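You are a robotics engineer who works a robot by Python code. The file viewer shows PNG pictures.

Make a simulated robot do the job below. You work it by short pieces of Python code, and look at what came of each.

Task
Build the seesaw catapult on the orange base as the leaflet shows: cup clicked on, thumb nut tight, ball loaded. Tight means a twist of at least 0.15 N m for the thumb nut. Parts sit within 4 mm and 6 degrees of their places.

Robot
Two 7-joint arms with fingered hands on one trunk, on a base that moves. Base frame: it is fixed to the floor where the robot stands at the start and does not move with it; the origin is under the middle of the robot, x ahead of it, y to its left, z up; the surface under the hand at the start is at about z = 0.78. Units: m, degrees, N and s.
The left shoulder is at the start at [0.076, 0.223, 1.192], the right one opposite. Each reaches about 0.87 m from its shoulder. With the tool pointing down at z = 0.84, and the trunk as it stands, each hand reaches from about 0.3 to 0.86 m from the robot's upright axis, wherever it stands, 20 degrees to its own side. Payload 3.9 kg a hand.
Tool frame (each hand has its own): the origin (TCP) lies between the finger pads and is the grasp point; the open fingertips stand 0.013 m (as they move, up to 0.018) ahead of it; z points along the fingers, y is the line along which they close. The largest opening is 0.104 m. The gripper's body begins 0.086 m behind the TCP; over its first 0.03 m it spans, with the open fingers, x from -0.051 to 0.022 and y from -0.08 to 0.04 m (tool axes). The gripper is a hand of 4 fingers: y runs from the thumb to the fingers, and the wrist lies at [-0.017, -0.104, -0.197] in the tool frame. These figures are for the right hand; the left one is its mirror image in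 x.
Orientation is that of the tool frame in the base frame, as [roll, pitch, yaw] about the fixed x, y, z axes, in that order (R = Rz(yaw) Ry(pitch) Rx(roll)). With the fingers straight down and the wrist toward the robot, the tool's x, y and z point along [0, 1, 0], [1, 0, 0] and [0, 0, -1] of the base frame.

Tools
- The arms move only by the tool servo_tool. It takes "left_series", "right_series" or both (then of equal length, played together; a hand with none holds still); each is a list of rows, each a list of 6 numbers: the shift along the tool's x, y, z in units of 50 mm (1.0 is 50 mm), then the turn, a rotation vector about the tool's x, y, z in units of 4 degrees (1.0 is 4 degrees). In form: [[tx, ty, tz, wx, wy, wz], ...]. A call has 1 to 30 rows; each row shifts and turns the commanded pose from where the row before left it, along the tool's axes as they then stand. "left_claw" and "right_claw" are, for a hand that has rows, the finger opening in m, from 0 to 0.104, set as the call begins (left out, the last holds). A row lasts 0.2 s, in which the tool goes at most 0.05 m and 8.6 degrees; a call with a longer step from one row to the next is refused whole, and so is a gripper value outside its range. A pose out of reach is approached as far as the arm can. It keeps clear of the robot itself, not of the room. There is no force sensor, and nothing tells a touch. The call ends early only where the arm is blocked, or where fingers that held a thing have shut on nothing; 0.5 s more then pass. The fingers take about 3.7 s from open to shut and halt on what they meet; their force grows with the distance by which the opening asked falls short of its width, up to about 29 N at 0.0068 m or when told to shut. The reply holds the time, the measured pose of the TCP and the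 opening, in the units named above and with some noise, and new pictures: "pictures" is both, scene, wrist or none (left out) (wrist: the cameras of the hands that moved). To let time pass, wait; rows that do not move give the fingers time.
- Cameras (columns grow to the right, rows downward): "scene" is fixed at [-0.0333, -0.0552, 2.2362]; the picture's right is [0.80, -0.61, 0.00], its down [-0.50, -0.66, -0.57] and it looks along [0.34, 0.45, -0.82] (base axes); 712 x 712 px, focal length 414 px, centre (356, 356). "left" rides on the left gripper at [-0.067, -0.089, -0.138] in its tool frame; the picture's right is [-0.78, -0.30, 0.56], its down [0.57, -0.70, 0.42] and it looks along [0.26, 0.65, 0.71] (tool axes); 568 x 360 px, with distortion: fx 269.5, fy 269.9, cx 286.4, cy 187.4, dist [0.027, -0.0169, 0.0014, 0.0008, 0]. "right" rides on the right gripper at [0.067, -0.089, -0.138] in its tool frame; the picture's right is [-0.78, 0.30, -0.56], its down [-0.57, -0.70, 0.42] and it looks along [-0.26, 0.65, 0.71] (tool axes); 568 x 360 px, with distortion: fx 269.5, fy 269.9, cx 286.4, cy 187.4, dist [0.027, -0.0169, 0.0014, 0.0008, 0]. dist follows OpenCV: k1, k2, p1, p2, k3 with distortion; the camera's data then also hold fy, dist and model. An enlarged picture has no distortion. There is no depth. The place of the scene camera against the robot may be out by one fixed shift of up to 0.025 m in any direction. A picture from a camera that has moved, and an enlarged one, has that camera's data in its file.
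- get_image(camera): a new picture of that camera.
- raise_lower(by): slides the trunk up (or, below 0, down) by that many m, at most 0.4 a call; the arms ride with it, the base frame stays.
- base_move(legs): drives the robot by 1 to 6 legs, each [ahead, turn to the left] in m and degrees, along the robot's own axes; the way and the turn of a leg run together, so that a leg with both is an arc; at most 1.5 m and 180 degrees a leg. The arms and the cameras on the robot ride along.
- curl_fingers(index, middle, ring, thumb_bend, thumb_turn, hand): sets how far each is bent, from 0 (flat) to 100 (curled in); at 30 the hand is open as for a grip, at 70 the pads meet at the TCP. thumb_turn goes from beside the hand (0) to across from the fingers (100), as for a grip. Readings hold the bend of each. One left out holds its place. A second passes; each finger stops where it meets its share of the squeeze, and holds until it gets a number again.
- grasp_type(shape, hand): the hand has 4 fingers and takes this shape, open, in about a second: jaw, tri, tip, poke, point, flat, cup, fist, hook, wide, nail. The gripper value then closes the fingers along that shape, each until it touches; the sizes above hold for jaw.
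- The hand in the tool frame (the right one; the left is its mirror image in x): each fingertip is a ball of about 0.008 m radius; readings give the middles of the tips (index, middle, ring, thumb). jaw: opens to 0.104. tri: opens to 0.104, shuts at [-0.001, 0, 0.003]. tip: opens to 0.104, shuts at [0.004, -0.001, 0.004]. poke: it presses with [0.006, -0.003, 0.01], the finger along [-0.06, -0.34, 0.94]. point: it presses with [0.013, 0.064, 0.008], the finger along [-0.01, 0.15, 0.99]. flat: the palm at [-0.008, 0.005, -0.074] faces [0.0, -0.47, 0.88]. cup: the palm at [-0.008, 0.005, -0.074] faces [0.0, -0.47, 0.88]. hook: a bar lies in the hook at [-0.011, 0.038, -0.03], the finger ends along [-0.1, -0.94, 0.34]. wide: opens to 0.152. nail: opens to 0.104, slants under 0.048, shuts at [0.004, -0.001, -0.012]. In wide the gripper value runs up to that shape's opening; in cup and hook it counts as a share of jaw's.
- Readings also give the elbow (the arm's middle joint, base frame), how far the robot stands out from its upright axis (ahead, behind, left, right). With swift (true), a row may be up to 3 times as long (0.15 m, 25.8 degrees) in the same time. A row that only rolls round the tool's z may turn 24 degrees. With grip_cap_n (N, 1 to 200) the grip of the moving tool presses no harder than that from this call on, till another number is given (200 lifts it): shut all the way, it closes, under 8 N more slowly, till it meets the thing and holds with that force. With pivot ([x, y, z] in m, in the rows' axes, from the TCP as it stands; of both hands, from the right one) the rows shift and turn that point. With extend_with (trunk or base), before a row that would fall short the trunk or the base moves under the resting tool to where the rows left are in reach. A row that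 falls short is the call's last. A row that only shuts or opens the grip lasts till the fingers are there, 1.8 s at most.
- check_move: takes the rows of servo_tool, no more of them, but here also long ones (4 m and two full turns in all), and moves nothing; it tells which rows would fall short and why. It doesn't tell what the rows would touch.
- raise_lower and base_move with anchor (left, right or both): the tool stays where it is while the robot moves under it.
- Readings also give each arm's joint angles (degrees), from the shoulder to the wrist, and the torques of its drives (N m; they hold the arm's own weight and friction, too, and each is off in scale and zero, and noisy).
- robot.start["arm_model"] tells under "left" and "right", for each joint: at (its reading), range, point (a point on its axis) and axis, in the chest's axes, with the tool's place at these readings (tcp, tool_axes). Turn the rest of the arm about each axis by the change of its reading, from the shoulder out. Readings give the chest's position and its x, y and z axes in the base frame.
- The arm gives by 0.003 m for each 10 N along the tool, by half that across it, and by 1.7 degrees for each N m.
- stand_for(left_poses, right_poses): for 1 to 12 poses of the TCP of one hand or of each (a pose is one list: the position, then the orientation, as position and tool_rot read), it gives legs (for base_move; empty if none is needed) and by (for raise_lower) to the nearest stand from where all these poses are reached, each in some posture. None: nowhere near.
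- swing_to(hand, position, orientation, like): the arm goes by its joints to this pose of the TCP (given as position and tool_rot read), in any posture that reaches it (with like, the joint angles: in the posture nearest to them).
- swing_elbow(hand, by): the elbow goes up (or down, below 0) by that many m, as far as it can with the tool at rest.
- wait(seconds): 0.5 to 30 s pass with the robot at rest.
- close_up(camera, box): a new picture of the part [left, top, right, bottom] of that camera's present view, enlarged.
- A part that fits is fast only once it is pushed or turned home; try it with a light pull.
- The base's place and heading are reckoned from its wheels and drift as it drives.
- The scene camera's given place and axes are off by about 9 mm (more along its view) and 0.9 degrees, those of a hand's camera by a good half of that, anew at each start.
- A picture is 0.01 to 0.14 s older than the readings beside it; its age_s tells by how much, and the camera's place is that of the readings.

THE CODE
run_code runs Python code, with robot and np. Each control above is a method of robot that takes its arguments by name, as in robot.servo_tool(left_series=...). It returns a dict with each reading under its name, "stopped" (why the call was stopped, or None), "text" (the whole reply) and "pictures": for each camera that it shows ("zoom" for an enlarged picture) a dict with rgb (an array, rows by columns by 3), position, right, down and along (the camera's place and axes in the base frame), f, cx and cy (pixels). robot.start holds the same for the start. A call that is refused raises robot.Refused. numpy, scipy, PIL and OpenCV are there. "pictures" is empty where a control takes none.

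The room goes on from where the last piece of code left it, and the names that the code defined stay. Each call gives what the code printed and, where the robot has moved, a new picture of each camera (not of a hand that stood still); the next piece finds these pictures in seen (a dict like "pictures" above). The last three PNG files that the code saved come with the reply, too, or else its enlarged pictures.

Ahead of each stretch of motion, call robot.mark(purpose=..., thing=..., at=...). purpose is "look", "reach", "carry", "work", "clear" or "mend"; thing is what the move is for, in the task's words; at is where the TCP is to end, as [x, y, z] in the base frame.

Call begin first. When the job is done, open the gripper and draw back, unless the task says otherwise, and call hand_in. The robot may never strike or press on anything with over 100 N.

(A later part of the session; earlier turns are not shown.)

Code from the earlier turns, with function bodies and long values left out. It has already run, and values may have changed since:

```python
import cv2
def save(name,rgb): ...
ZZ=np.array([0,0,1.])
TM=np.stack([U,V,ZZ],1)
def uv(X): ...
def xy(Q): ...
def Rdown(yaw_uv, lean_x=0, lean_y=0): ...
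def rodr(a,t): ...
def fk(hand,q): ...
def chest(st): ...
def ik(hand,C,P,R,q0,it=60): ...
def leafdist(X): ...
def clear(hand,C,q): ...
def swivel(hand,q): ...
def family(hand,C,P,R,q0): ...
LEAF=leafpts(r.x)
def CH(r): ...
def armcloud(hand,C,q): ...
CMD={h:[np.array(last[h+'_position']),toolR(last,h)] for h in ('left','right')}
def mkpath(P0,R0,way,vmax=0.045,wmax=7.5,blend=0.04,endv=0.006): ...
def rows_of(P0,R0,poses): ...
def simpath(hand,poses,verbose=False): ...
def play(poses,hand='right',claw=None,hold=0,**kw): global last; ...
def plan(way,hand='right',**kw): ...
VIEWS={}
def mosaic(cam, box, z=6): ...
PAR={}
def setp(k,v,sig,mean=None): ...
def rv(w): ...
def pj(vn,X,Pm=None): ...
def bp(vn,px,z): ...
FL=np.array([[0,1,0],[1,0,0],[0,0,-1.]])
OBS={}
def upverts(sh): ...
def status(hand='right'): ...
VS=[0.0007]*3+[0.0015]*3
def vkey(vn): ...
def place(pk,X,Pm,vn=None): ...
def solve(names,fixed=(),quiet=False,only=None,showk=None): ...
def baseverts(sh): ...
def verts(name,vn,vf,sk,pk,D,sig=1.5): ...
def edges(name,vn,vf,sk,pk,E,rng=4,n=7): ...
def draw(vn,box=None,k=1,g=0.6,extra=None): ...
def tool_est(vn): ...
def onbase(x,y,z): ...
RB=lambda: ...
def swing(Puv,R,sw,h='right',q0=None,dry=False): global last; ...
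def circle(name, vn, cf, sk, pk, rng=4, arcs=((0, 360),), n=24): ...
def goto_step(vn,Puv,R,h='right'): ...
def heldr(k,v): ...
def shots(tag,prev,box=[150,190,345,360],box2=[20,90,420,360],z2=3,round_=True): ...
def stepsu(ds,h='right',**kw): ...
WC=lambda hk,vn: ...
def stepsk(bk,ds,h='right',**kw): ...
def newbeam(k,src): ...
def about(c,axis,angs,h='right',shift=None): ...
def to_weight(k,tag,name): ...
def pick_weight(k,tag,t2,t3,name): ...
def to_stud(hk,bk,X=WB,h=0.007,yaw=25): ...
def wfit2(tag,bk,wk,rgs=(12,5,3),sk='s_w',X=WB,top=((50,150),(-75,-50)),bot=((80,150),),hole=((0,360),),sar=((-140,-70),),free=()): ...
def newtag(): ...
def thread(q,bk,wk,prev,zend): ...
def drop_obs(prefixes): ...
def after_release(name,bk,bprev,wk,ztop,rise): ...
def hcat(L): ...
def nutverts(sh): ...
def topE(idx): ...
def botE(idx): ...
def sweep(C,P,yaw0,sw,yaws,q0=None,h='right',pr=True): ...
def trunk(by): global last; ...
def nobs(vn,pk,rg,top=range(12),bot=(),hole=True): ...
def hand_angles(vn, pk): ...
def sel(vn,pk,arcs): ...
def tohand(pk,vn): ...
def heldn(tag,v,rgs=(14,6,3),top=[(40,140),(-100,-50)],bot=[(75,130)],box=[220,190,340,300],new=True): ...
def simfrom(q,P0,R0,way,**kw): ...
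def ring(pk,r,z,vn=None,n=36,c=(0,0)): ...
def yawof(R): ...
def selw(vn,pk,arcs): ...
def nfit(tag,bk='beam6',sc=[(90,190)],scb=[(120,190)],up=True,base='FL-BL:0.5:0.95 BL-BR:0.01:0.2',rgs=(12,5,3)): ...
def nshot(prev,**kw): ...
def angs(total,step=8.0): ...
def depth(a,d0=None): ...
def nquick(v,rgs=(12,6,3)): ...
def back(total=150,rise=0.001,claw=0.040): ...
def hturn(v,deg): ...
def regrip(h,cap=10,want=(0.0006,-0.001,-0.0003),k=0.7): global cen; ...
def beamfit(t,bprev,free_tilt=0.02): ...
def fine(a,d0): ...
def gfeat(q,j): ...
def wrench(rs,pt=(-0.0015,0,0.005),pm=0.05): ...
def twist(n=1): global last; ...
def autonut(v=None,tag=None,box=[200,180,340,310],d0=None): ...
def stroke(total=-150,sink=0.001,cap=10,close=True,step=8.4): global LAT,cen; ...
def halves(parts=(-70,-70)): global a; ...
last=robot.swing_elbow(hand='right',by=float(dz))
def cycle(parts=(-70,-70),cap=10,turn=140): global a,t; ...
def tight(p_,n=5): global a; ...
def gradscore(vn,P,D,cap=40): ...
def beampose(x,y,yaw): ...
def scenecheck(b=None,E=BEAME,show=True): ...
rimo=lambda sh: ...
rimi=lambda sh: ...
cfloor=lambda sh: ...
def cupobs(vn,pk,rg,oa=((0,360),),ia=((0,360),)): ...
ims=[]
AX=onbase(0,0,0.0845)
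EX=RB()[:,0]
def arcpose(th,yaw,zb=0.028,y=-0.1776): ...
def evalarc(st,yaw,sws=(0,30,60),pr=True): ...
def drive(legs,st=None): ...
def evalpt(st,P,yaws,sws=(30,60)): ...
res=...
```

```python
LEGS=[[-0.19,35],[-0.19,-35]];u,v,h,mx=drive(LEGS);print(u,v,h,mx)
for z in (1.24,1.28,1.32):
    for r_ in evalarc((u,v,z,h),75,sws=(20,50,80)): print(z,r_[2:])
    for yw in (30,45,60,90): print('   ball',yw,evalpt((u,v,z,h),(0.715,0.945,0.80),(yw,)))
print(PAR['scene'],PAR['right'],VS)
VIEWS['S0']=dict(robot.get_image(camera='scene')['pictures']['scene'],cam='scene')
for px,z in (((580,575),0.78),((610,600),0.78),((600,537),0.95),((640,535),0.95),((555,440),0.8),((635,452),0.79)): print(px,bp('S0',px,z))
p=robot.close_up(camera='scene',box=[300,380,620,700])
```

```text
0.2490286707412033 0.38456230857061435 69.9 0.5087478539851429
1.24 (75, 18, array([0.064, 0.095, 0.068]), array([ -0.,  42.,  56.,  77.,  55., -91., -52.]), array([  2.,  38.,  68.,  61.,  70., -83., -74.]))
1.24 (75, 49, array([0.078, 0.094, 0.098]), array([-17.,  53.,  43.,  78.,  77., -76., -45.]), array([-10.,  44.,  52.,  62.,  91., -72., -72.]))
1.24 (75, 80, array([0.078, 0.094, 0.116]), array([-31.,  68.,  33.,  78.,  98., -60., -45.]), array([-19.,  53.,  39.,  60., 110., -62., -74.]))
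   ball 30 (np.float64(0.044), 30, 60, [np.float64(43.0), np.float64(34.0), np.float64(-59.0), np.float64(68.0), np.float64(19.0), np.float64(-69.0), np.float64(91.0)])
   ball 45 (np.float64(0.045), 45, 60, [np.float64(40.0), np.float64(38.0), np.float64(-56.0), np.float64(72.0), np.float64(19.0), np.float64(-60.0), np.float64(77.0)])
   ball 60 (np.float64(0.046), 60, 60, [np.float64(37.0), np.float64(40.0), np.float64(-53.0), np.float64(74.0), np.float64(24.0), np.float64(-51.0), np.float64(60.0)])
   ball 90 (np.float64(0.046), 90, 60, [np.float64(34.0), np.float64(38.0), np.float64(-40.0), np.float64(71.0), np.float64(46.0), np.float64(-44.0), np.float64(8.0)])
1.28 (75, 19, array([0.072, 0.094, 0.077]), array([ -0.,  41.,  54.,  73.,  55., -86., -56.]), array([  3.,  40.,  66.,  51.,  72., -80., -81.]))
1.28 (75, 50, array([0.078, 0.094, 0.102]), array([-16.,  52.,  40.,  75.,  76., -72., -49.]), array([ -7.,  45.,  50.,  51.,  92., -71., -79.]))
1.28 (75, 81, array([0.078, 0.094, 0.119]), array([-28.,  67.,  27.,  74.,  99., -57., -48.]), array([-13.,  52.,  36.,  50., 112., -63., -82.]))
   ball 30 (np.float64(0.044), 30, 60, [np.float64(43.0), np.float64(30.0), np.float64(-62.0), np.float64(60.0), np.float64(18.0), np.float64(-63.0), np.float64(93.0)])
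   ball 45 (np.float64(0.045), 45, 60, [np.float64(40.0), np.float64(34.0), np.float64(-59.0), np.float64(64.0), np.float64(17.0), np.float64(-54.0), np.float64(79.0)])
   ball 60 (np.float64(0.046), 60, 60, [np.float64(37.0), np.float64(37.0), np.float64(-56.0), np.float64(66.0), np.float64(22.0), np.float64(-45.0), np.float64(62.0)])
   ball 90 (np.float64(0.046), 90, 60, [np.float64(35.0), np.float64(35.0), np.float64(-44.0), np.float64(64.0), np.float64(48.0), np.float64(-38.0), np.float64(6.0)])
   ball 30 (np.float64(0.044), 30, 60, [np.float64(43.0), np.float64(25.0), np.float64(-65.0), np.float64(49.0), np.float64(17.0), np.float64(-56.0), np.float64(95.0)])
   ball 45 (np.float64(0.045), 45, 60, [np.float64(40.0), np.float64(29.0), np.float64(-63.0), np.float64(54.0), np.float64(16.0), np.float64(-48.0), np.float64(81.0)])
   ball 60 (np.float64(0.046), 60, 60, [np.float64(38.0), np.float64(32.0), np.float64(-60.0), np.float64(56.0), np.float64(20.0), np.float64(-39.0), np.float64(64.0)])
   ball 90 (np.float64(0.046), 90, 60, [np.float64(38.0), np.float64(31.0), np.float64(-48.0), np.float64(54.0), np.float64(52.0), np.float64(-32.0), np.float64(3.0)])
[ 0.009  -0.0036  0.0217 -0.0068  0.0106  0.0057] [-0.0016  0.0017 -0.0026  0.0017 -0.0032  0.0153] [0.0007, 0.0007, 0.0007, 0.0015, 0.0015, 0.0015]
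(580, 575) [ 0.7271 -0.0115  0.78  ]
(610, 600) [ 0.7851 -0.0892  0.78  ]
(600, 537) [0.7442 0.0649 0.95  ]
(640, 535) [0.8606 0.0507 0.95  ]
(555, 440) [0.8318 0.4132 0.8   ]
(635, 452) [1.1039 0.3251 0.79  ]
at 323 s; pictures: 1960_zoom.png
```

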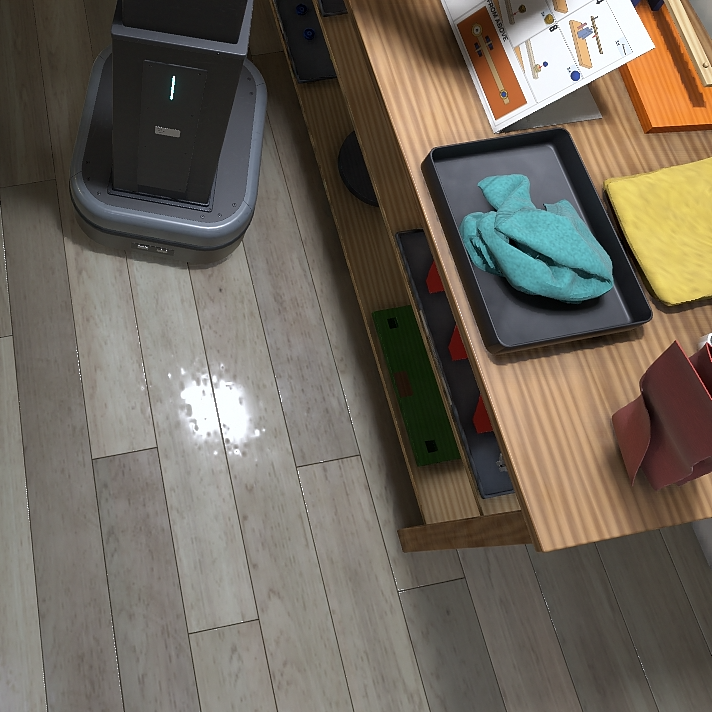

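```python
CMD['right']=[CMD['right'][0]+xy(np.array([-0.0018,0.003,0.0033])),CMD['right'][1]@rv(np.radians([-0.4,-0.1,-0.25]))]
robot.mark(purpose='clear',thing='thumb nut',at=list(xy([1.066,0.693,0.99])))
stepsu([(0,0,z) for z in [0.7,1,1,3,12,28,45]],claw=0.044);status()
t=newtag();shots(t,None,box=[170,200,350,360]);a=t+'1';bk=scenecheck()
for rg in (8,3):
    edges('be_'+t,t+'2',baseverts,'s_base','base','FL-BL:0.05:0.9 FL-FR:0.02:0.25 BL-BR:0.01:0.05',rg);solve(['be_'+t],only=[vkey(a)],quiet=rg>3)
ex=np.vstack([place(k,np.array([v for n,v in upverts(PAR['s_up']).items() if n[0] in 'BTI']),PAR) for k in ('upN','upF')])
save('a.png',draw(a,g=0.75,extra=ex))
```

```text
t 326.3 stop None uv [1.0634 0.694  0.99  ] dev mm [-2.8  1.  -0.1] deg [-0.03  0.05  0.25] open 0.0445
  q [-36.6  47.2  31.   77.6  65.4 -35.5  -4.3] sw 73 chest z 1.4413 clear [0.094 0.076 0.681] 0.126 tq [-1.37, 12.61, 7.57, 4.13, -0.62, 0.74, 0.1]
  tips [[0.0088, 0.0302, 0.0036], [-0.0106, 0.0303, 0.0045], [-0.0301, -0.0074, -0.0546], [-0.0001, -0.0316, 0.0028]]
beam in base (array([ 0.08, -1.31, 84.5 ]), array([-0.2 ,  0.17, -0.12])) stud [  0.36  60.66 132.78] peg [  -0.26 -178.86   97.53] base moved [-0.5  0.3] 0.1
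  v_r326.3 [ 0.0003 -0.0003 -0.0002 -0.0005 -0.0001 -0.0003] +- [0.4 0.4 0.6 1.3 1.2 1.4]
  med res {'be_n70_': 0.21}
at 326 s; pictures: scene, right, c.png, a.png
```

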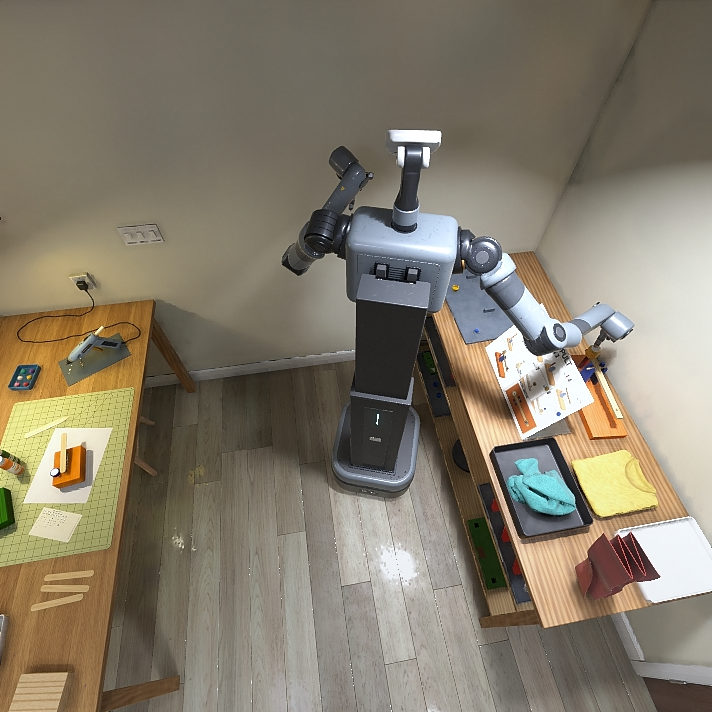

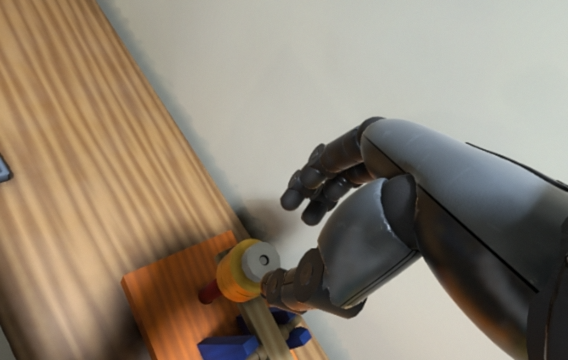

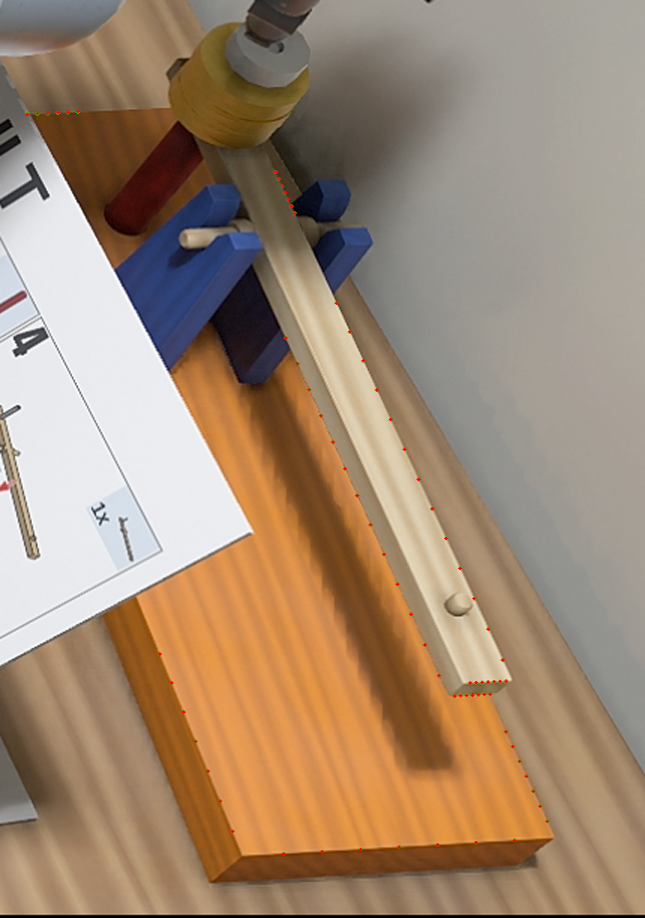

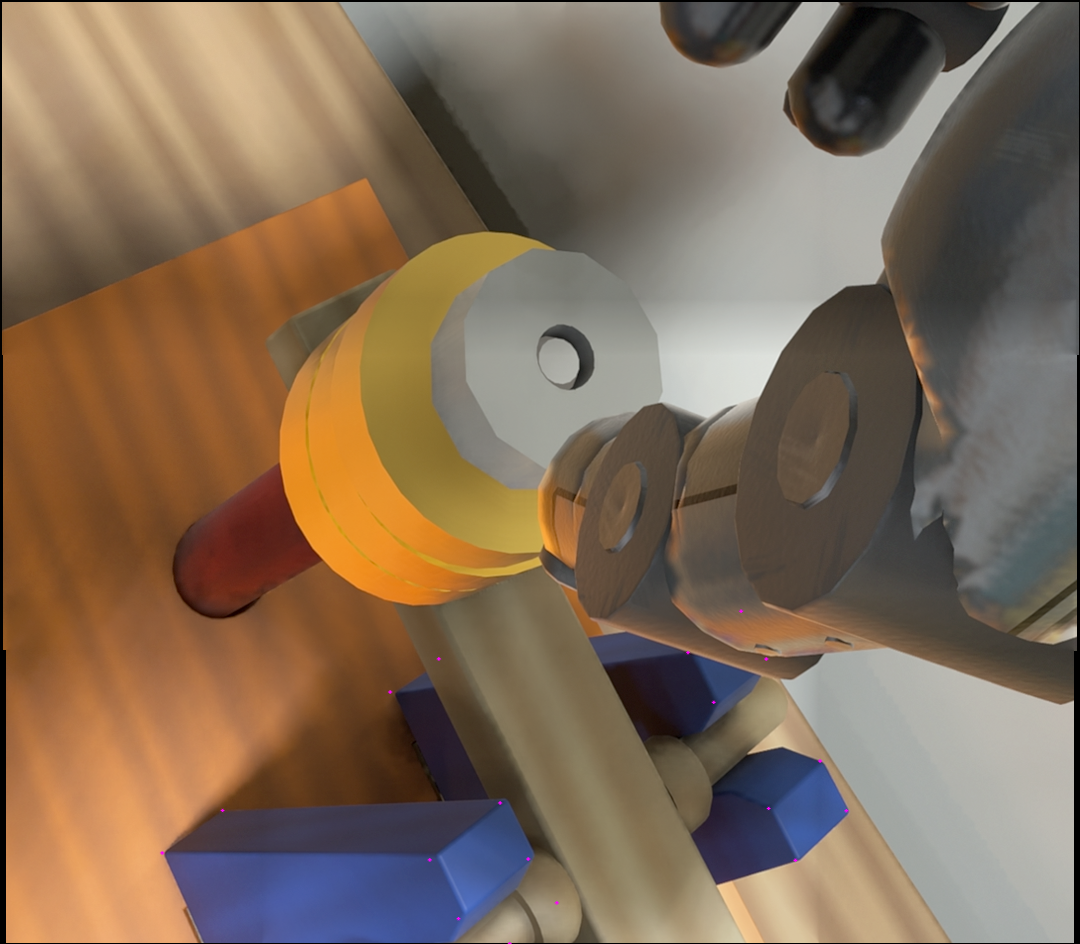

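```python
PAR['beam7']=PAR[bk].copy();drop_obs(['n70_','n71_'])
CMD['right'][0]=CMD['right'][0]+xy(np.array([-0.001,0.0003,0]))
Ct=PAR['cup'][:3];Rc_=Rdown(55,-0.8);BY=-0.17
pq=plan([((1.05,0.80,1.02),Rdown(32)),((0.95,1.02,1.015),Rdown(42)),(Ct+[0,0,0.033-BY],Rc_)],blend=0.05);simpath('right',pq)
C=CH(last);qq=np.array(last['right_joint angles'])
for P,R in pq: qq,e=ik('right',C,P,R,qq)
C2=(C[0]+[0,0,BY],C[1]);print(clear('right',C2,qq),uv(C2[1]@fk('right',qq)[2][3]+C2[0]))
r=robot.check_move(right_series=rows_of(*CMD['right'],pq));print(r['text'][:300])
assert 'every row is in reach' in r['text'] and min(clear('right',C2,qq))>0.08
robot.mark(purpose='reach',thing='cup',at=list(xy(Ct+[0,0,0.001])))
play(pq);status();trunk(BY);status()
VIEWS['cA']=mosaic('right',[200,170,340,310]);save('a.png',draw('cA',g=0.8,extra=ring('cup',0.0152,0)))
```

```text
sim: n 18 min clear [0.093 0.078 0.17  0.109] err 0.0000 q [  4.  24. -22. 100.  -2. -66.  45.] sw 28
(np.float64(0.15028768871650702), np.float64(0.43657750851701865), np.float64(0.1696652739898285)) [0.6189 0.7592 1.0064]
every row is in reach
right fingertips at the last pose, as now bent (base frame): [[1.21, 0.747, 1.0], [1.219, 0.729, 1.0], [1.194, 0.695, 1.058], [1.16, 0.711, 1.0]]
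t 330.3 stop None uv [0.7029 1.2021 1.0023] dev mm [ 2.3  0.4 -2.4] deg [ 0.07 -0.23  0.09] open 0.0445
  q [  4.4  23.8 -21.6  99.3  -1.9 -65.7  44.6] sw 28 chest z 1.4417 clear [0.236 0.434 0.17 ] 0.243 tq [10.41, 3.15, 3.38, 8.7, -1.15, 0.68, 0.19]
  tips [[0.0088, 0.0302, 0.0036], [-0.0106, 0.0303, 0.0045], [-0.0301, -0.0074, -0.0546], [-0.0001, -0.0316, 0.0028]]
trunk None -0.1695
t 333.0 stop None uv [0.704  1.2001 0.8337] dev mm [ 3.3 -1.6 -1.1] deg [ 0.13 -0.11  0.02] open 0.0445
  q [  4.6  24.8 -22.2  99.6  -1.3 -65.7  45.4] sw 29 chest z 1.2722 clear [0.15  0.434 0.169] 0.157 tq [10.23, 2.93, 3.59, 7.79, -1.23, 0.63, 0.18]
  tips [[0.0088, 0.0302, 0.0036], [-0.0106, 0.0303, 0.0045], [-0.0301, -0.0074, -0.0546], [-0.0001, -0.0316, 0.0028]]
at 333 s; pictures: scene, right, left, a.png
```

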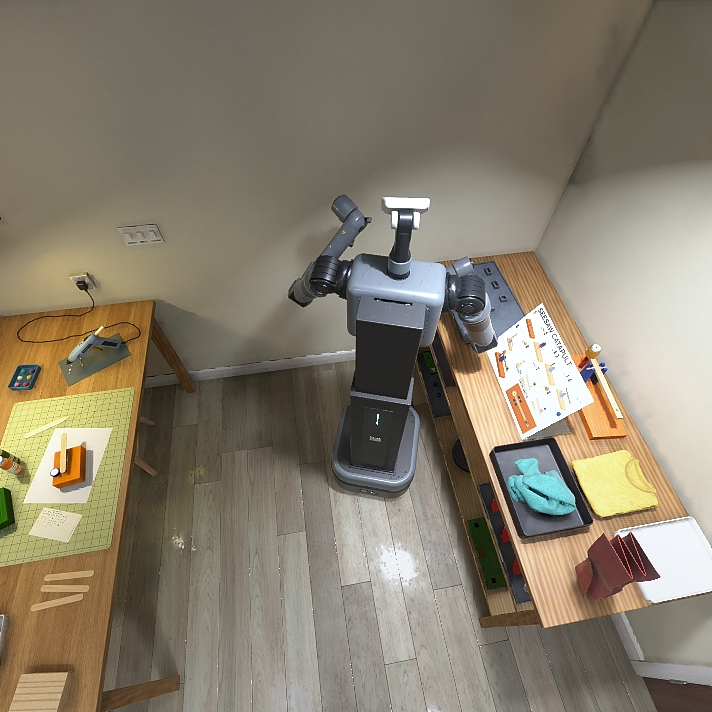

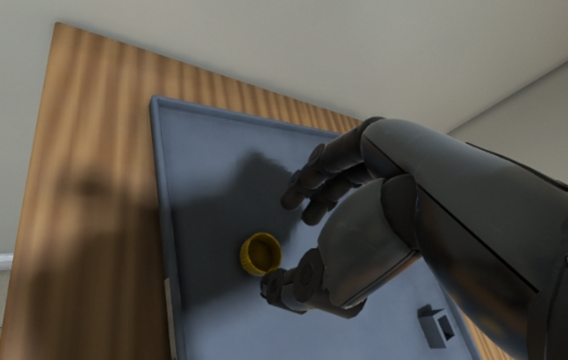

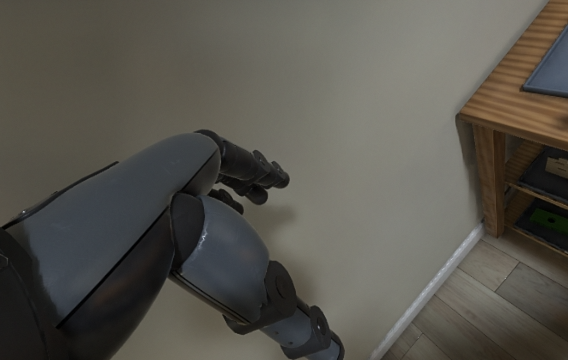

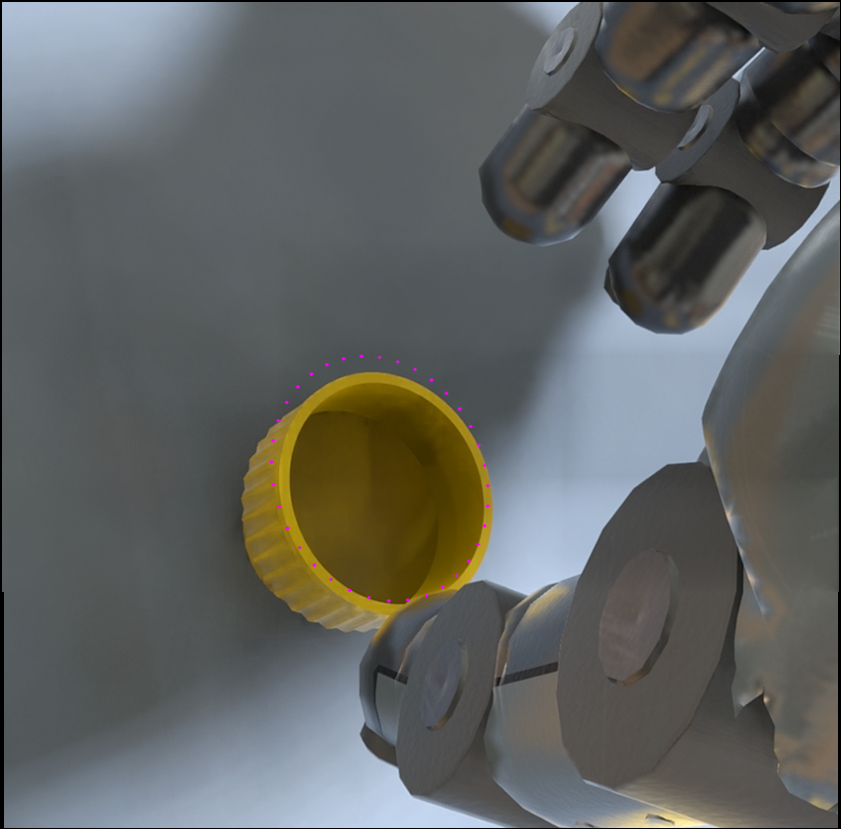

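```python
setp('s_c',[0.01515,0.01365,0.010,0.011],1e-5)
setp('cup',np.r_[bp('cA',(385,494),0.8018),0,0,0],[.01,.01,.0007,.002,.002,1e-4])
for rg in (5,3):
    solve(cupobs('cA','cup',rg,oa=((-40,100),),ia=((-30,200),)),only=['cup'],quiet=rg>3)
print('tcp-obj',np.round(1000*(tool_est('cA')[0]-PAR['cup'][:3]),1));save('b.png',draw('cA',[200,330,560,690],2,g=0.7))
Rw=CMD['right'][1];Rh=TM.T@Rw@FL;Pg=PAR['cup'][:3]+Rh@np.array([0.0,0.0012,0])+[0,0,0.0028]
play(plan([goto_step('cA',Pg,Rw)],vmax=0.014,endv=0.003));status()
VIEWS['cB']=mosaic('right',[200,180,340,310]);vkey('cB');v=tohand('cup','cB');v[3:]=[0,0.014,0]
heldr('h_cB',v);save('a.png',draw('cB',g=0.7,extra=ring('h_cB',0.01515,0,'cB')))
```

```text
cup [ 0.7013  1.1998  0.8014  0.0001  0.0002 -0.    ] +- [0.3 0.1 0.5 2.  2.  0.1]
  med res {'cupo_cA': 0.47, 'cupi_cA': 0.31}
tcp-obj [ 2.7  0.3 32.3]
t 334.1 stop None uv [0.7002 1.2008 0.8038] dev mm [ 3.2 -1.2 -1.5] deg [ 0.15 -0.17  0.12] open 0.0445
  q [  4.2  23.4 -23.4  94.9  -3.5 -61.2  46.8] sw 28 chest z 1.2722 clear [0.149 0.437 0.169] 0.157 tq [10.34, 3.48, 3.76, 8.24, -1.13, 0.67, 0.14]
  tips [[0.0088, 0.0302, 0.0036], [-0.0106, 0.0303, 0.0045], [-0.0301, -0.0074, -0.0546], [-0.0001, -0.0316, 0.0028]]
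at 334 s; pictures: scene, right, b.png, a.png
```

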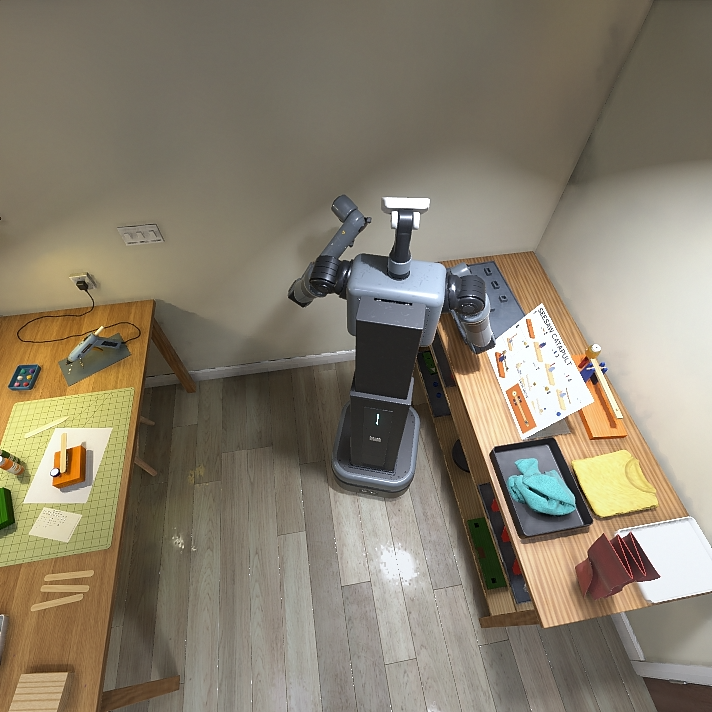

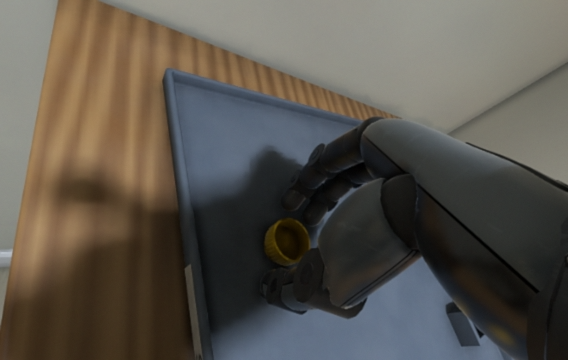

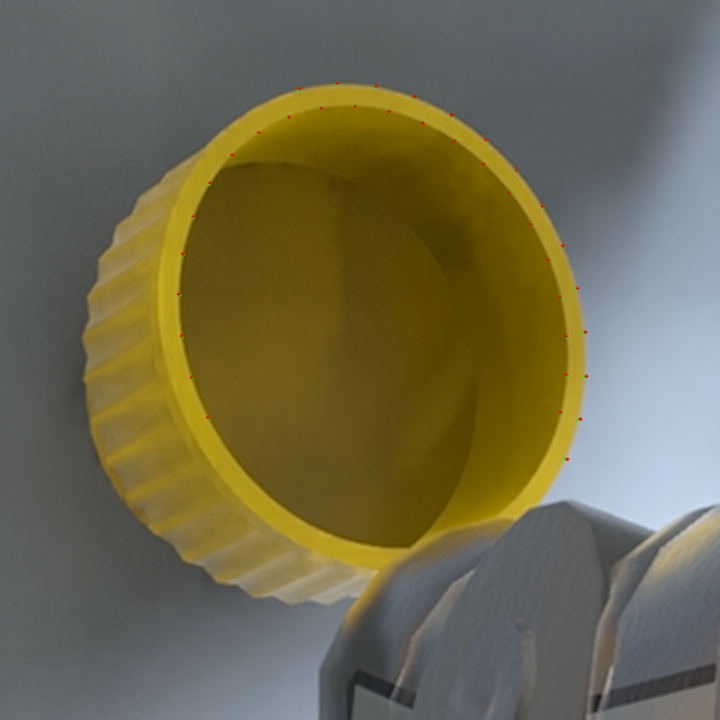

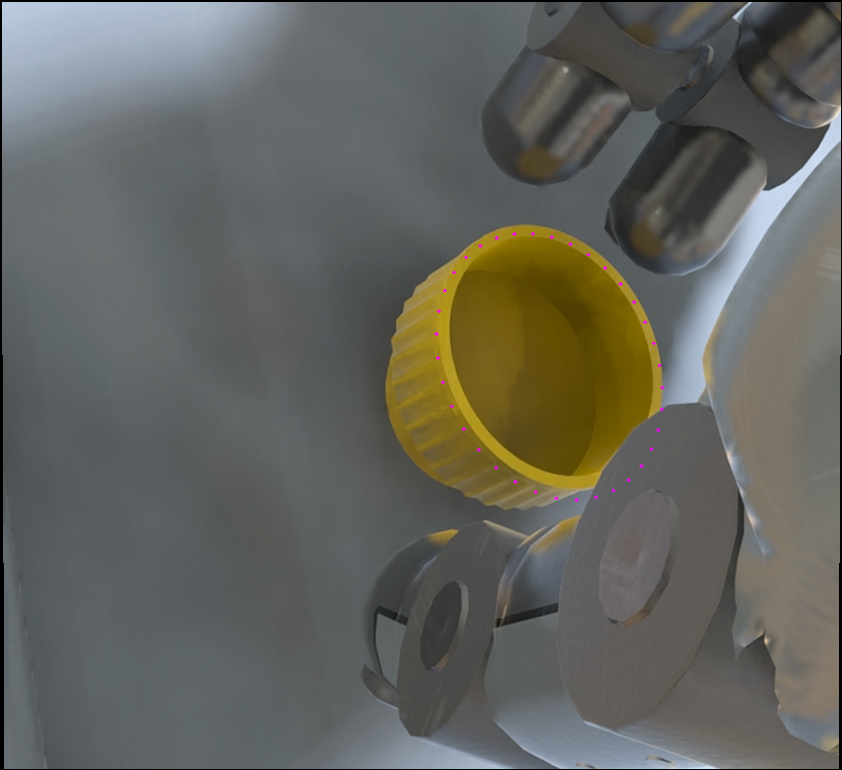

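```python
setp('s_c',[0.01505,0.01355,0.010,0.011],1e-5)
OA=((-75,-50),(45,70));IA=((-80,200),)
def autocup(v,tag=None,box=[200,180,340,310],rng=24,tilt=0.1):
    a=tag or newtag()+'1';hk='h_'+a
    if not tag: VIEWS[a]=mosaic('right',box);vkey(a)
    im=cv2.GaussianBlur(VIEWS[a]['rgb'].astype(np.float32),(0,0),1.6);gx=cv2.Sobel(im[...,0],cv2.CV_32F,1,0);gy=cv2.Sobel(im[...,0],cv2.CV_32F,0,1);sh=np.arange(-rng,rng+1)
    setp(hk,v,[.01,.01,.01,1e-4,1e-4,1e-4]);T=np.radians(np.arange(-80,200,6))
    f=lambda T:pj(a,place(hk,0.01355*np.c_[np.cos(T),np.sin(T),0*T],PAR,a));p=f(T);d=f(T+0.01)-p;n=np.c_[-d[:,1],d[:,0]]/np.linalg.norm(d,axis=1)[:,None]
    n*=np.sign(((p-p.mean(0))*n).sum());p=p.round().astype(int);X=p[None,None,:,0]+sh[None,:,None];Y=p[None,None,:,1]+sh[:,None,None]
    S=np.clip(gx[Y,X]*n[:,0]+gy[Y,X]*n[:,1],-60,60).mean(-1);iy,ix=np.unravel_index(S.argmax(),S.shape)
    c=pj(a,place(hk,[0,0,0],PAR,a))[0]+[sh[ix],sh[iy]];verts('tmp',a,lambda s:{'c':(0,0,0)},'s_c',hk,{'c':c});OBS['tmp']['c']=100;solve(['tmp'],only=[hk],quiet=True);OBS.pop('tmp')
    setp(hk,PAR[hk],[.01,.01,.01,tilt,tilt,1e-4])
    for rg in (5,3,3):
        N=cupobs(a,hk,rg,oa=OA+((100,165),),ia=IA);solve(N,only=[hk],quiet=True)
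    solve(N,only=[hk]);print('obj',place(hk,[0,0,0],PAR,a));c=c.astype(int)
    save('a.png',draw(a,[c[0]-260,c[1]-200,c[0]+180,c[1]+260],1.8,g=0.7,extra=np.vstack([ring(hk,0.01355,-0.011,a),ring(hk,0.010,-0.020,a)])));return a
autocup(PAR['h_cB'],tag='cB')
play([],claw=0.0,hold=1,grip_cap_n=15);status()
a=autocup(PAR['h_cB'])
if np.linalg.norm(PAR['h_'+a][3:5])<0.1:
    robot.mark(purpose='carry',thing='cup',at=list(xy(onbase(0,-0.1776,0.115))))
    stepsu([(0,0,4),(0,0,12),(0,-1,25),(0,-3,40)]);status();a=autocup(PAR['h_'+a])
```

```text
h_cB [-0.     -0.0006 -0.0011  0.004   0.0115 -0.    ] +- [ 0.6  0.4  0.8  7.7 10.   0.1]
  med res {'h_cBo_cB': 0.67, 'h_cBi_cB': 0.25}
obj [[0.7007 1.2005 0.8027]]
t 336.0 stop None uv [0.7006 1.2008 0.8035] dev mm [ 3.6 -1.3 -1.8] deg [ 0.17 -0.17  0.12] open 0.0244
  q [  4.1  23.4 -23.4  94.9  -3.5 -61.2  46.8] sw 28 chest z 1.2722 clear [0.149 0.437 0.169] 0.156 tq [10.4, 2.91, 3.6, 8.64, -1.13, 0.54, 0.16]
  tips [[0.0092, 0.0209, 0.0039], [-0.0107, 0.0194, 0.003], [-0.0298, -0.0064, -0.0607], [0.0003, -0.0191, 0.0013]]
  h_n72_1 [ 0.0014 -0.0002 -0.0004 -0.0027  0.0376  0.    ] +- [ 0.7  0.4  1.   9.4 11.6  0.1]
  med res {'h_n72_1o_n72_1': 0.6, 'h_n72_1i_n72_1': 0.39}
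obj [[0.7016 1.2018 0.8031]]
t 337.3 stop None uv [0.6988 1.1985 0.8421] dev mm [ 1.8 -0.6 -3.2] deg [ 0.18 -0.12  0.05] open 0.0239
  q [  4.3  24.4 -21.8 101.4  -1.5 -67.3  44.9] sw 28 chest z 1.2722 clear [0.153 0.438 0.17 ] 0.160 tq [10.22, 3.87, 4.14, 8.56, -1.12, 0.5, 0.17]
  tips [[0.0091, 0.0208, 0.0041], [-0.0107, 0.0194, 0.003], [-0.0301, -0.0051, -0.0638], [0.0003, -0.0191, 0.0013]]
  h_n73_1 [ 0.0028 -0.0012 -0.0026 -0.0056  0.0304  0.    ] +- [ 0.8  0.5  1.1  9.7 12.3  0.1]
  med res {'h_n73_1o_n73_1': 0.73, 'h_n73_1i_n73_1': 0.5}
obj [[0.7014 1.2001 0.8396]]
at 337 s; pictures: scene, right, a.png
```

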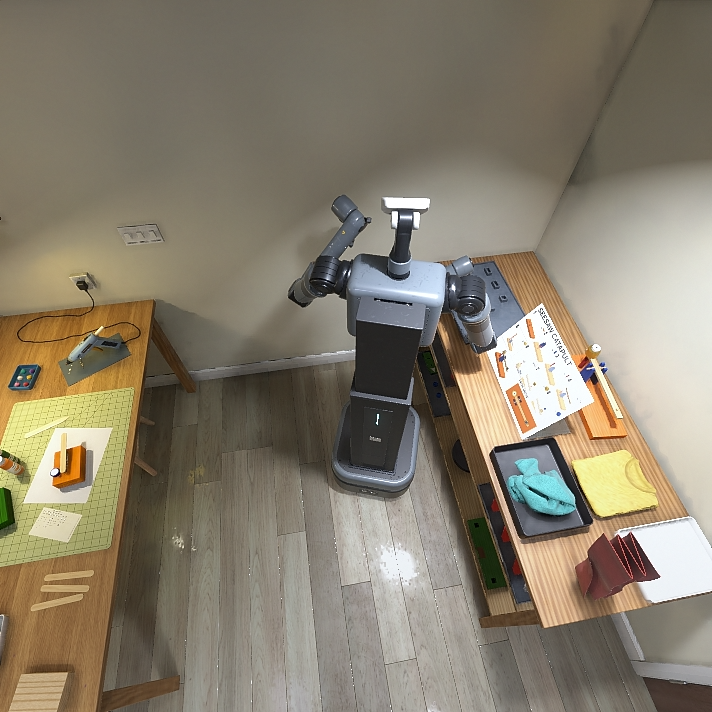

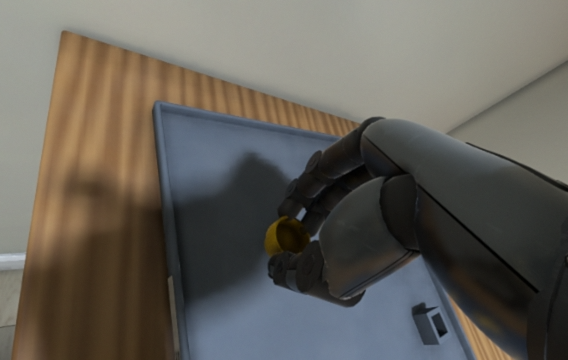

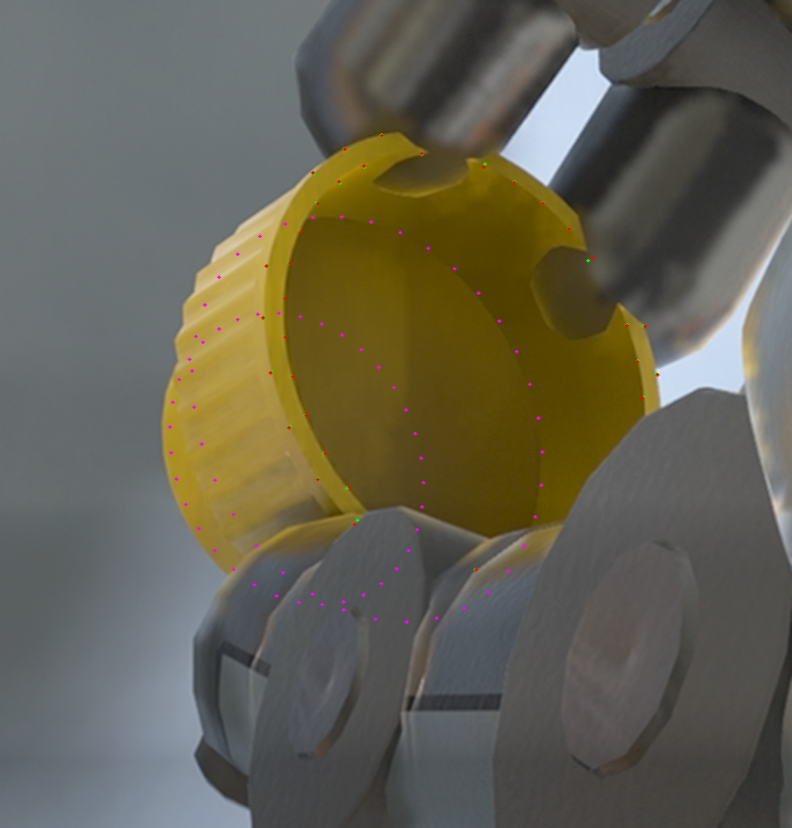

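```python
def simC(C,q,P0,R0,way,pr=False,**kw):
    m=np.ones(4);em=0
    for P,R in mkpath(xy(np.array(P0)),R0,[(xy(np.array(p,float)),R) for p,R in way],**kw):
        q,e=ik('right',C,P,R,q);c=np.r_[clear('right',C,q),leafdist(armcloud('right',C,q)).min()];m=np.minimum(m,c);em=max(e,em)
        if pr: print('    ',np.round(uv(P),3),np.round(q),round(swivel('right',q)),np.round(c[[0,1,3]],3),np.round(uv(C[1]@fk('right',q)[2][3]+C[0]),2))
    print('   min',np.round(m,3),'e %.4f'%em,np.round(q),round(swivel('right',q)));return q
C1=CH(last);C2=chest((u,v_:=drive(LEGS)[1],1.2722,69.9));u2=drive(LEGS)[0];C2=chest((u2,v_,1.2722,69.9));dC=uv(C2[0]-C1[0]);print(dC)
Ph=np.array([0.76,1.15,1.11]);Rh_=Rdown(60);PEG=place('beam7',[0,-0.1776,0.0124],PAR)[0];print(PEG)
way2=[((0.90,0.62,1.13),Rdown(66)),((1.02,0.47,1.10),Rdown(75)),(PEG+[0,0,0.085],Rdown(75))]
q1=simC(C1,np.array(last['right_joint angles']),uv(CMD['right'][0]),CMD['right'][1],[(Ph,Rh_)])
simC(C2,q1,Ph+dC,Rh_,way2,True)
for sw in (55,):
    swing(Ph,Rh_,sw,dry=True)
    F=[q for q in family('right',C1,xy(Ph),Rh_,last['right_joint angles']) if q[5]<0];q1=min(F,key=lambda q:abs(swivel('right',q)-sw));simC(C2,q1,Ph+dC,Rh_,way2,True)
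```

```text
[-0.0166 -0.3748  0.    ]
[1.0405 0.4519 0.906 ]
   min [0.116 0.376 0.175 0.116] e 0.0001 [  17.   37.    3.  126.   28. -104.   30.] 30
     [0.755 0.763 1.112] [  16.   38.    5.  126.   30. -104.   28.] 30 [0.12  0.381 0.129] [0.68 0.42 1.06]
     [0.779 0.74  1.115] [  13.   39.   11.  127.   34. -103.   24.] 30 [0.107 0.357 0.133] [0.68 0.4  1.06]
     [0.809 0.71  1.118] [  10.   40.   19.  126.   38. -103.   18.] 29 [0.09  0.327 0.136] [0.69 0.38 1.06]
     [0.839 0.681 1.122] [   8.   40.   26.  125.   43. -103.   12.] 28 [0.078 0.297 0.135] [0.69 0.37 1.07]
     [0.869 0.651 1.126] [   6.   42.   32.  122.   47. -103.    5.] 26 [0.074 0.267 0.13 ] [0.69 0.35 1.07]
     [0.898 0.621 1.127] [   4.   43.   38.  118.   51. -103.   -1.] 25 [0.078 0.238 0.127] [0.69 0.34 1.08]
     [0.925 0.589 1.124] [   3.   44.   44.  114.   54. -103.   -8.] 24 [0.084 0.211 0.127] [0.7  0.33 1.08]
     [0.951 0.557 1.117] [   1.   45.   48.  109.   57. -103.  -15.] 23 [0.094 0.185 0.128] [0.7  0.32 1.08]
     [0.977 0.524 1.111] [  -0.   47.   52.  103.   60. -103.  -23.] 23 [0.109 0.159 0.132] [0.7  0.31 1.09]
     [1.002 0.493 1.103] [  -1.   50.   56.   96.   62. -103.  -30.] 23 [0.126 0.133 0.137] [0.71 0.3  1.1 ]
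     [1.02  0.471 1.082] [  -2.   50.   57.   90.   62. -101.  -37.] 23 [0.13  0.115 0.139] [0.71 0.3  1.11]
     [1.03  0.461 1.045] [ -3.  49.  56.  86.  62. -97. -41.] 23 [0.125 0.105 0.135] [0.7 0.3 1.1]
     [1.036 0.456 1.015] [ -3.  47.  55.  83.  61. -94. -45.] 24 [0.12  0.099 0.126] [0.7  0.3  1.09]
     [1.039 0.453 0.996] [ -4.  46.  55.  81.  61. -93. -47.] 24 [0.114 0.096 0.119] [0.7  0.3  1.09]
     [1.04  0.452 0.991] [ -4.  46.  55.  81.  61. -92. -47.] 24 [0.112 0.095 0.116] [0.7  0.3  1.09]
   min [0.074 0.095 0.607 0.116] e 0.0001 [ -4.  46.  55.  81.  61. -92. -47.] 24
[ 14.  61.  -3. 128.  45. -90.  46.]
  0.00 [0.6994 1.2012 0.844 ] z [ 0.01  0.01 -1.  ] tipsmax [0.772 1.258 0.845] [0.153 0.438 0.17 ]
  0.12 [0.7236 1.1983 0.874 ] z [-0.01  0.02 -1.  ] tipsmax [0.797 1.255 0.875] [0.141 0.413 0.174]
  0.25 [0.743  1.195  0.9065] z [-0.02  0.03 -1.  ] tipsmax [0.817 1.251 0.907] [0.129 0.393 0.177]
  0.38 [0.7573 1.1911 0.9408] z [-0.03  0.03 -1.  ] tipsmax [0.831 1.247 0.941] [0.119 0.378 0.182]
  0.50 [0.7667 1.1862 0.976 ] z [-0.04  0.04 -1.  ] tipsmax [0.84  1.242 0.977] [0.111 0.368 0.187]
  0.62 [0.7713 1.1799 1.0114] z [-0.04  0.04 -1.  ] tipsmax [0.844 1.237 1.012] [0.105 0.364 0.193]
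  0.75 [0.7714 1.1719 1.046 ] z [-0.03  0.03 -1.  ] tipsmax [0.844 1.23  1.047] [0.101 0.364 0.2  ]
  0.88 [0.7675 1.162  1.0791] z [-0.02  0.02 -1.  ] tipsmax [0.839 1.221 1.08 ] [0.1   0.368 0.209]
  1.00 [0.76 1.15 1.11] z [-0.  0. -1.] tipsmax [0.83  1.211 1.11 ] [0.103 0.376 0.22 ]
     [0.755 0.763 1.112] [ 11.  62.   0. 128.  47. -89.  44.] 57 [0.12  0.381 0.14 ] [0.74 0.35 1.14]
     [0.779 0.74  1.115] [  5.  62.   8. 128.  50. -88.  38.] 56 [0.107 0.357 0.149] [0.74 0.33 1.14]
     [0.809 0.71  1.118] [ -1.  62.  17. 127.  54. -87.  31.] 55 [0.09  0.327 0.157] [0.73 0.31 1.14]
     [0.839 0.681 1.122] [ -6.  61.  25. 126.  58. -87.  24.] 53 [0.078 0.297 0.16 ] [0.73 0.29 1.14]
     [0.869 0.651 1.126] [ -9.  59.  32. 123.  61. -87.  16.] 51 [0.074 0.267 0.164] [0.72 0.27 1.14]
     [0.898 0.621 1.127] [-12.  58.  38. 119.  65. -87.   8.] 49 [0.078 0.238 0.168] [0.71 0.26 1.14]
     [0.925 0.589 1.124] [-14.  57.  43. 115.  68. -88.  -0.] 47 [0.084 0.211 0.173] [0.71 0.26 1.13]
     [0.951 0.557 1.117] [-15.  57.  47. 110.  71. -88.  -9.] 46 [0.094 0.185 0.178] [0.71 0.25 1.13]
     [0.977 0.524 1.111] [-16.  57.  50. 103.  74. -89. -17.] 45 [0.109 0.159 0.182] [0.71 0.24 1.14]
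     [1.002 0.493 1.103] [-16.  58.  53.  96.  76. -90. -25.] 44 [0.126 0.133 0.186] [0.71 0.24 1.14]
     [1.02  0.471 1.082] [-16.  58.  53.  90.  77. -89. -32.] 44 [0.134 0.115 0.185] [0.71 0.24 1.14]
     [1.03  0.461 1.045] [-16.  56.  51.  87.  76. -86. -37.] 44 [0.129 0.105 0.168] [0.7  0.24 1.13]
     [1.036 0.456 1.015] [-16.  55.  49.  84.  75. -84. -40.] 44 [0.128 0.099 0.152] [0.7  0.24 1.13]
     [1.039 0.453 0.996] [-16.  54.  48.  82.  75. -82. -42.] 44 [0.117 0.096 0.143] [0.7  0.25 1.12]
     [1.04  0.452 0.991] [-15.  54.  48.  81.  75. -82. -43.] 44 [0.114 0.095 0.14 ] [0.7  0.25 1.12]
   min [0.074 0.095 0.607 0.14 ] e 0.0001 [-15.  54.  48.  81.  75. -82. -43.] 44
at 337 s; pictures: none, as the robot has not moved
```

```python
hc=PAR['h_'+a].copy()
swing(Ph,Rh_,55);status()
st0=last['robot x, y, heading'];C1=CH(last)
last=robot.base_move(legs=LEGS);print(last['stopped'],st0,last['robot x, y, heading'],uv(CH(last)[0]))
def ride(st0,st1):
    Rr=rodr(ZZ,np.radians(st1[2]-st0[2]))
    for h in CMD: CMD[h]=[Rr@(CMD[h][0]-[st0[0],st0[1],0])+[st1[0],st1[1],0],Rr@CMD[h][1]]
ride(st0,last['robot x, y, heading']);status()
a=autocup(hc)
VIEWS[a[:-1]+'3']=dict(robot.close_up(camera='scene',box=[int(x) for x in np.r_[pj('S0',uv(CMD['right'][0])[None])[0]-59,pj('S0',uv(CMD['right'][0])[None])[0]+59]])['pictures']['zoom'],cam='scene',hand=a)
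save('b.png',draw(a[:-1]+'3',[256,256,456,456],4,g=0.7,extra=ring('h_'+a,0.015,0,a)))
```

```text
t 339.0 stop None uv [0.7592 1.1492 1.11  ] dev mm [-0.8 -0.8 -0. ] deg [-0.01  0.15 -0.01] open 0.0239
  q [ 13.9  60.5  -3.3 127.8  44.7 -90.7  45.8] sw 56 chest z 1.2723 clear [0.102 0.376 0.22 ] 0.102 tq [11.46, 8.06, 7.14, 3.35, -1.06, 0.54, 0.15]
  tips [[0.0091, 0.0208, 0.0041], [-0.0107, 0.0194, 0.003], [-0.0303, -0.0044, -0.0645], [0.0011, -0.0192, 0.0012]]
None [0.5931, 0.5415, 41.6] [0.4033, 0.2123, 42.6] [0.2541 0.3785 1.2713]
t 343.2 stop None uv [0.7399 0.7767 1.1096] dev mm [-2.2 -2.  -0.4] deg [-0.01  0.23  0.18] open 0.0225
  q [ 14.   60.5  -3.4 127.7  44.7 -90.8  45.8] sw 56 chest z 1.2713 clear [0.12  0.389 0.593] 0.128 tq [10.64, 9.48, 7.26, 3.56, -1.19, 0.56, 0.14]
  tips [[0.0091, 0.0208, 0.0041], [-0.0109, 0.0187, 0.0035], [-0.0303, -0.0044, -0.0645], [0.0007, -0.0192, 0.003]]
  h_n74_1 [ 0.0021 -0.0009 -0.0026 -0.0171  0.0011  0.    ] +- [ 0.8  0.5  1.1 10.2 13.6  0.1]
  med res {'h_n74_1o_n74_1': 0.44, 'h_n74_1i_n74_1': 0.53}
obj [[0.7416 0.7781 1.107 ]]
at 343 s; pictures: scene, right, left, a.png, b.png
```

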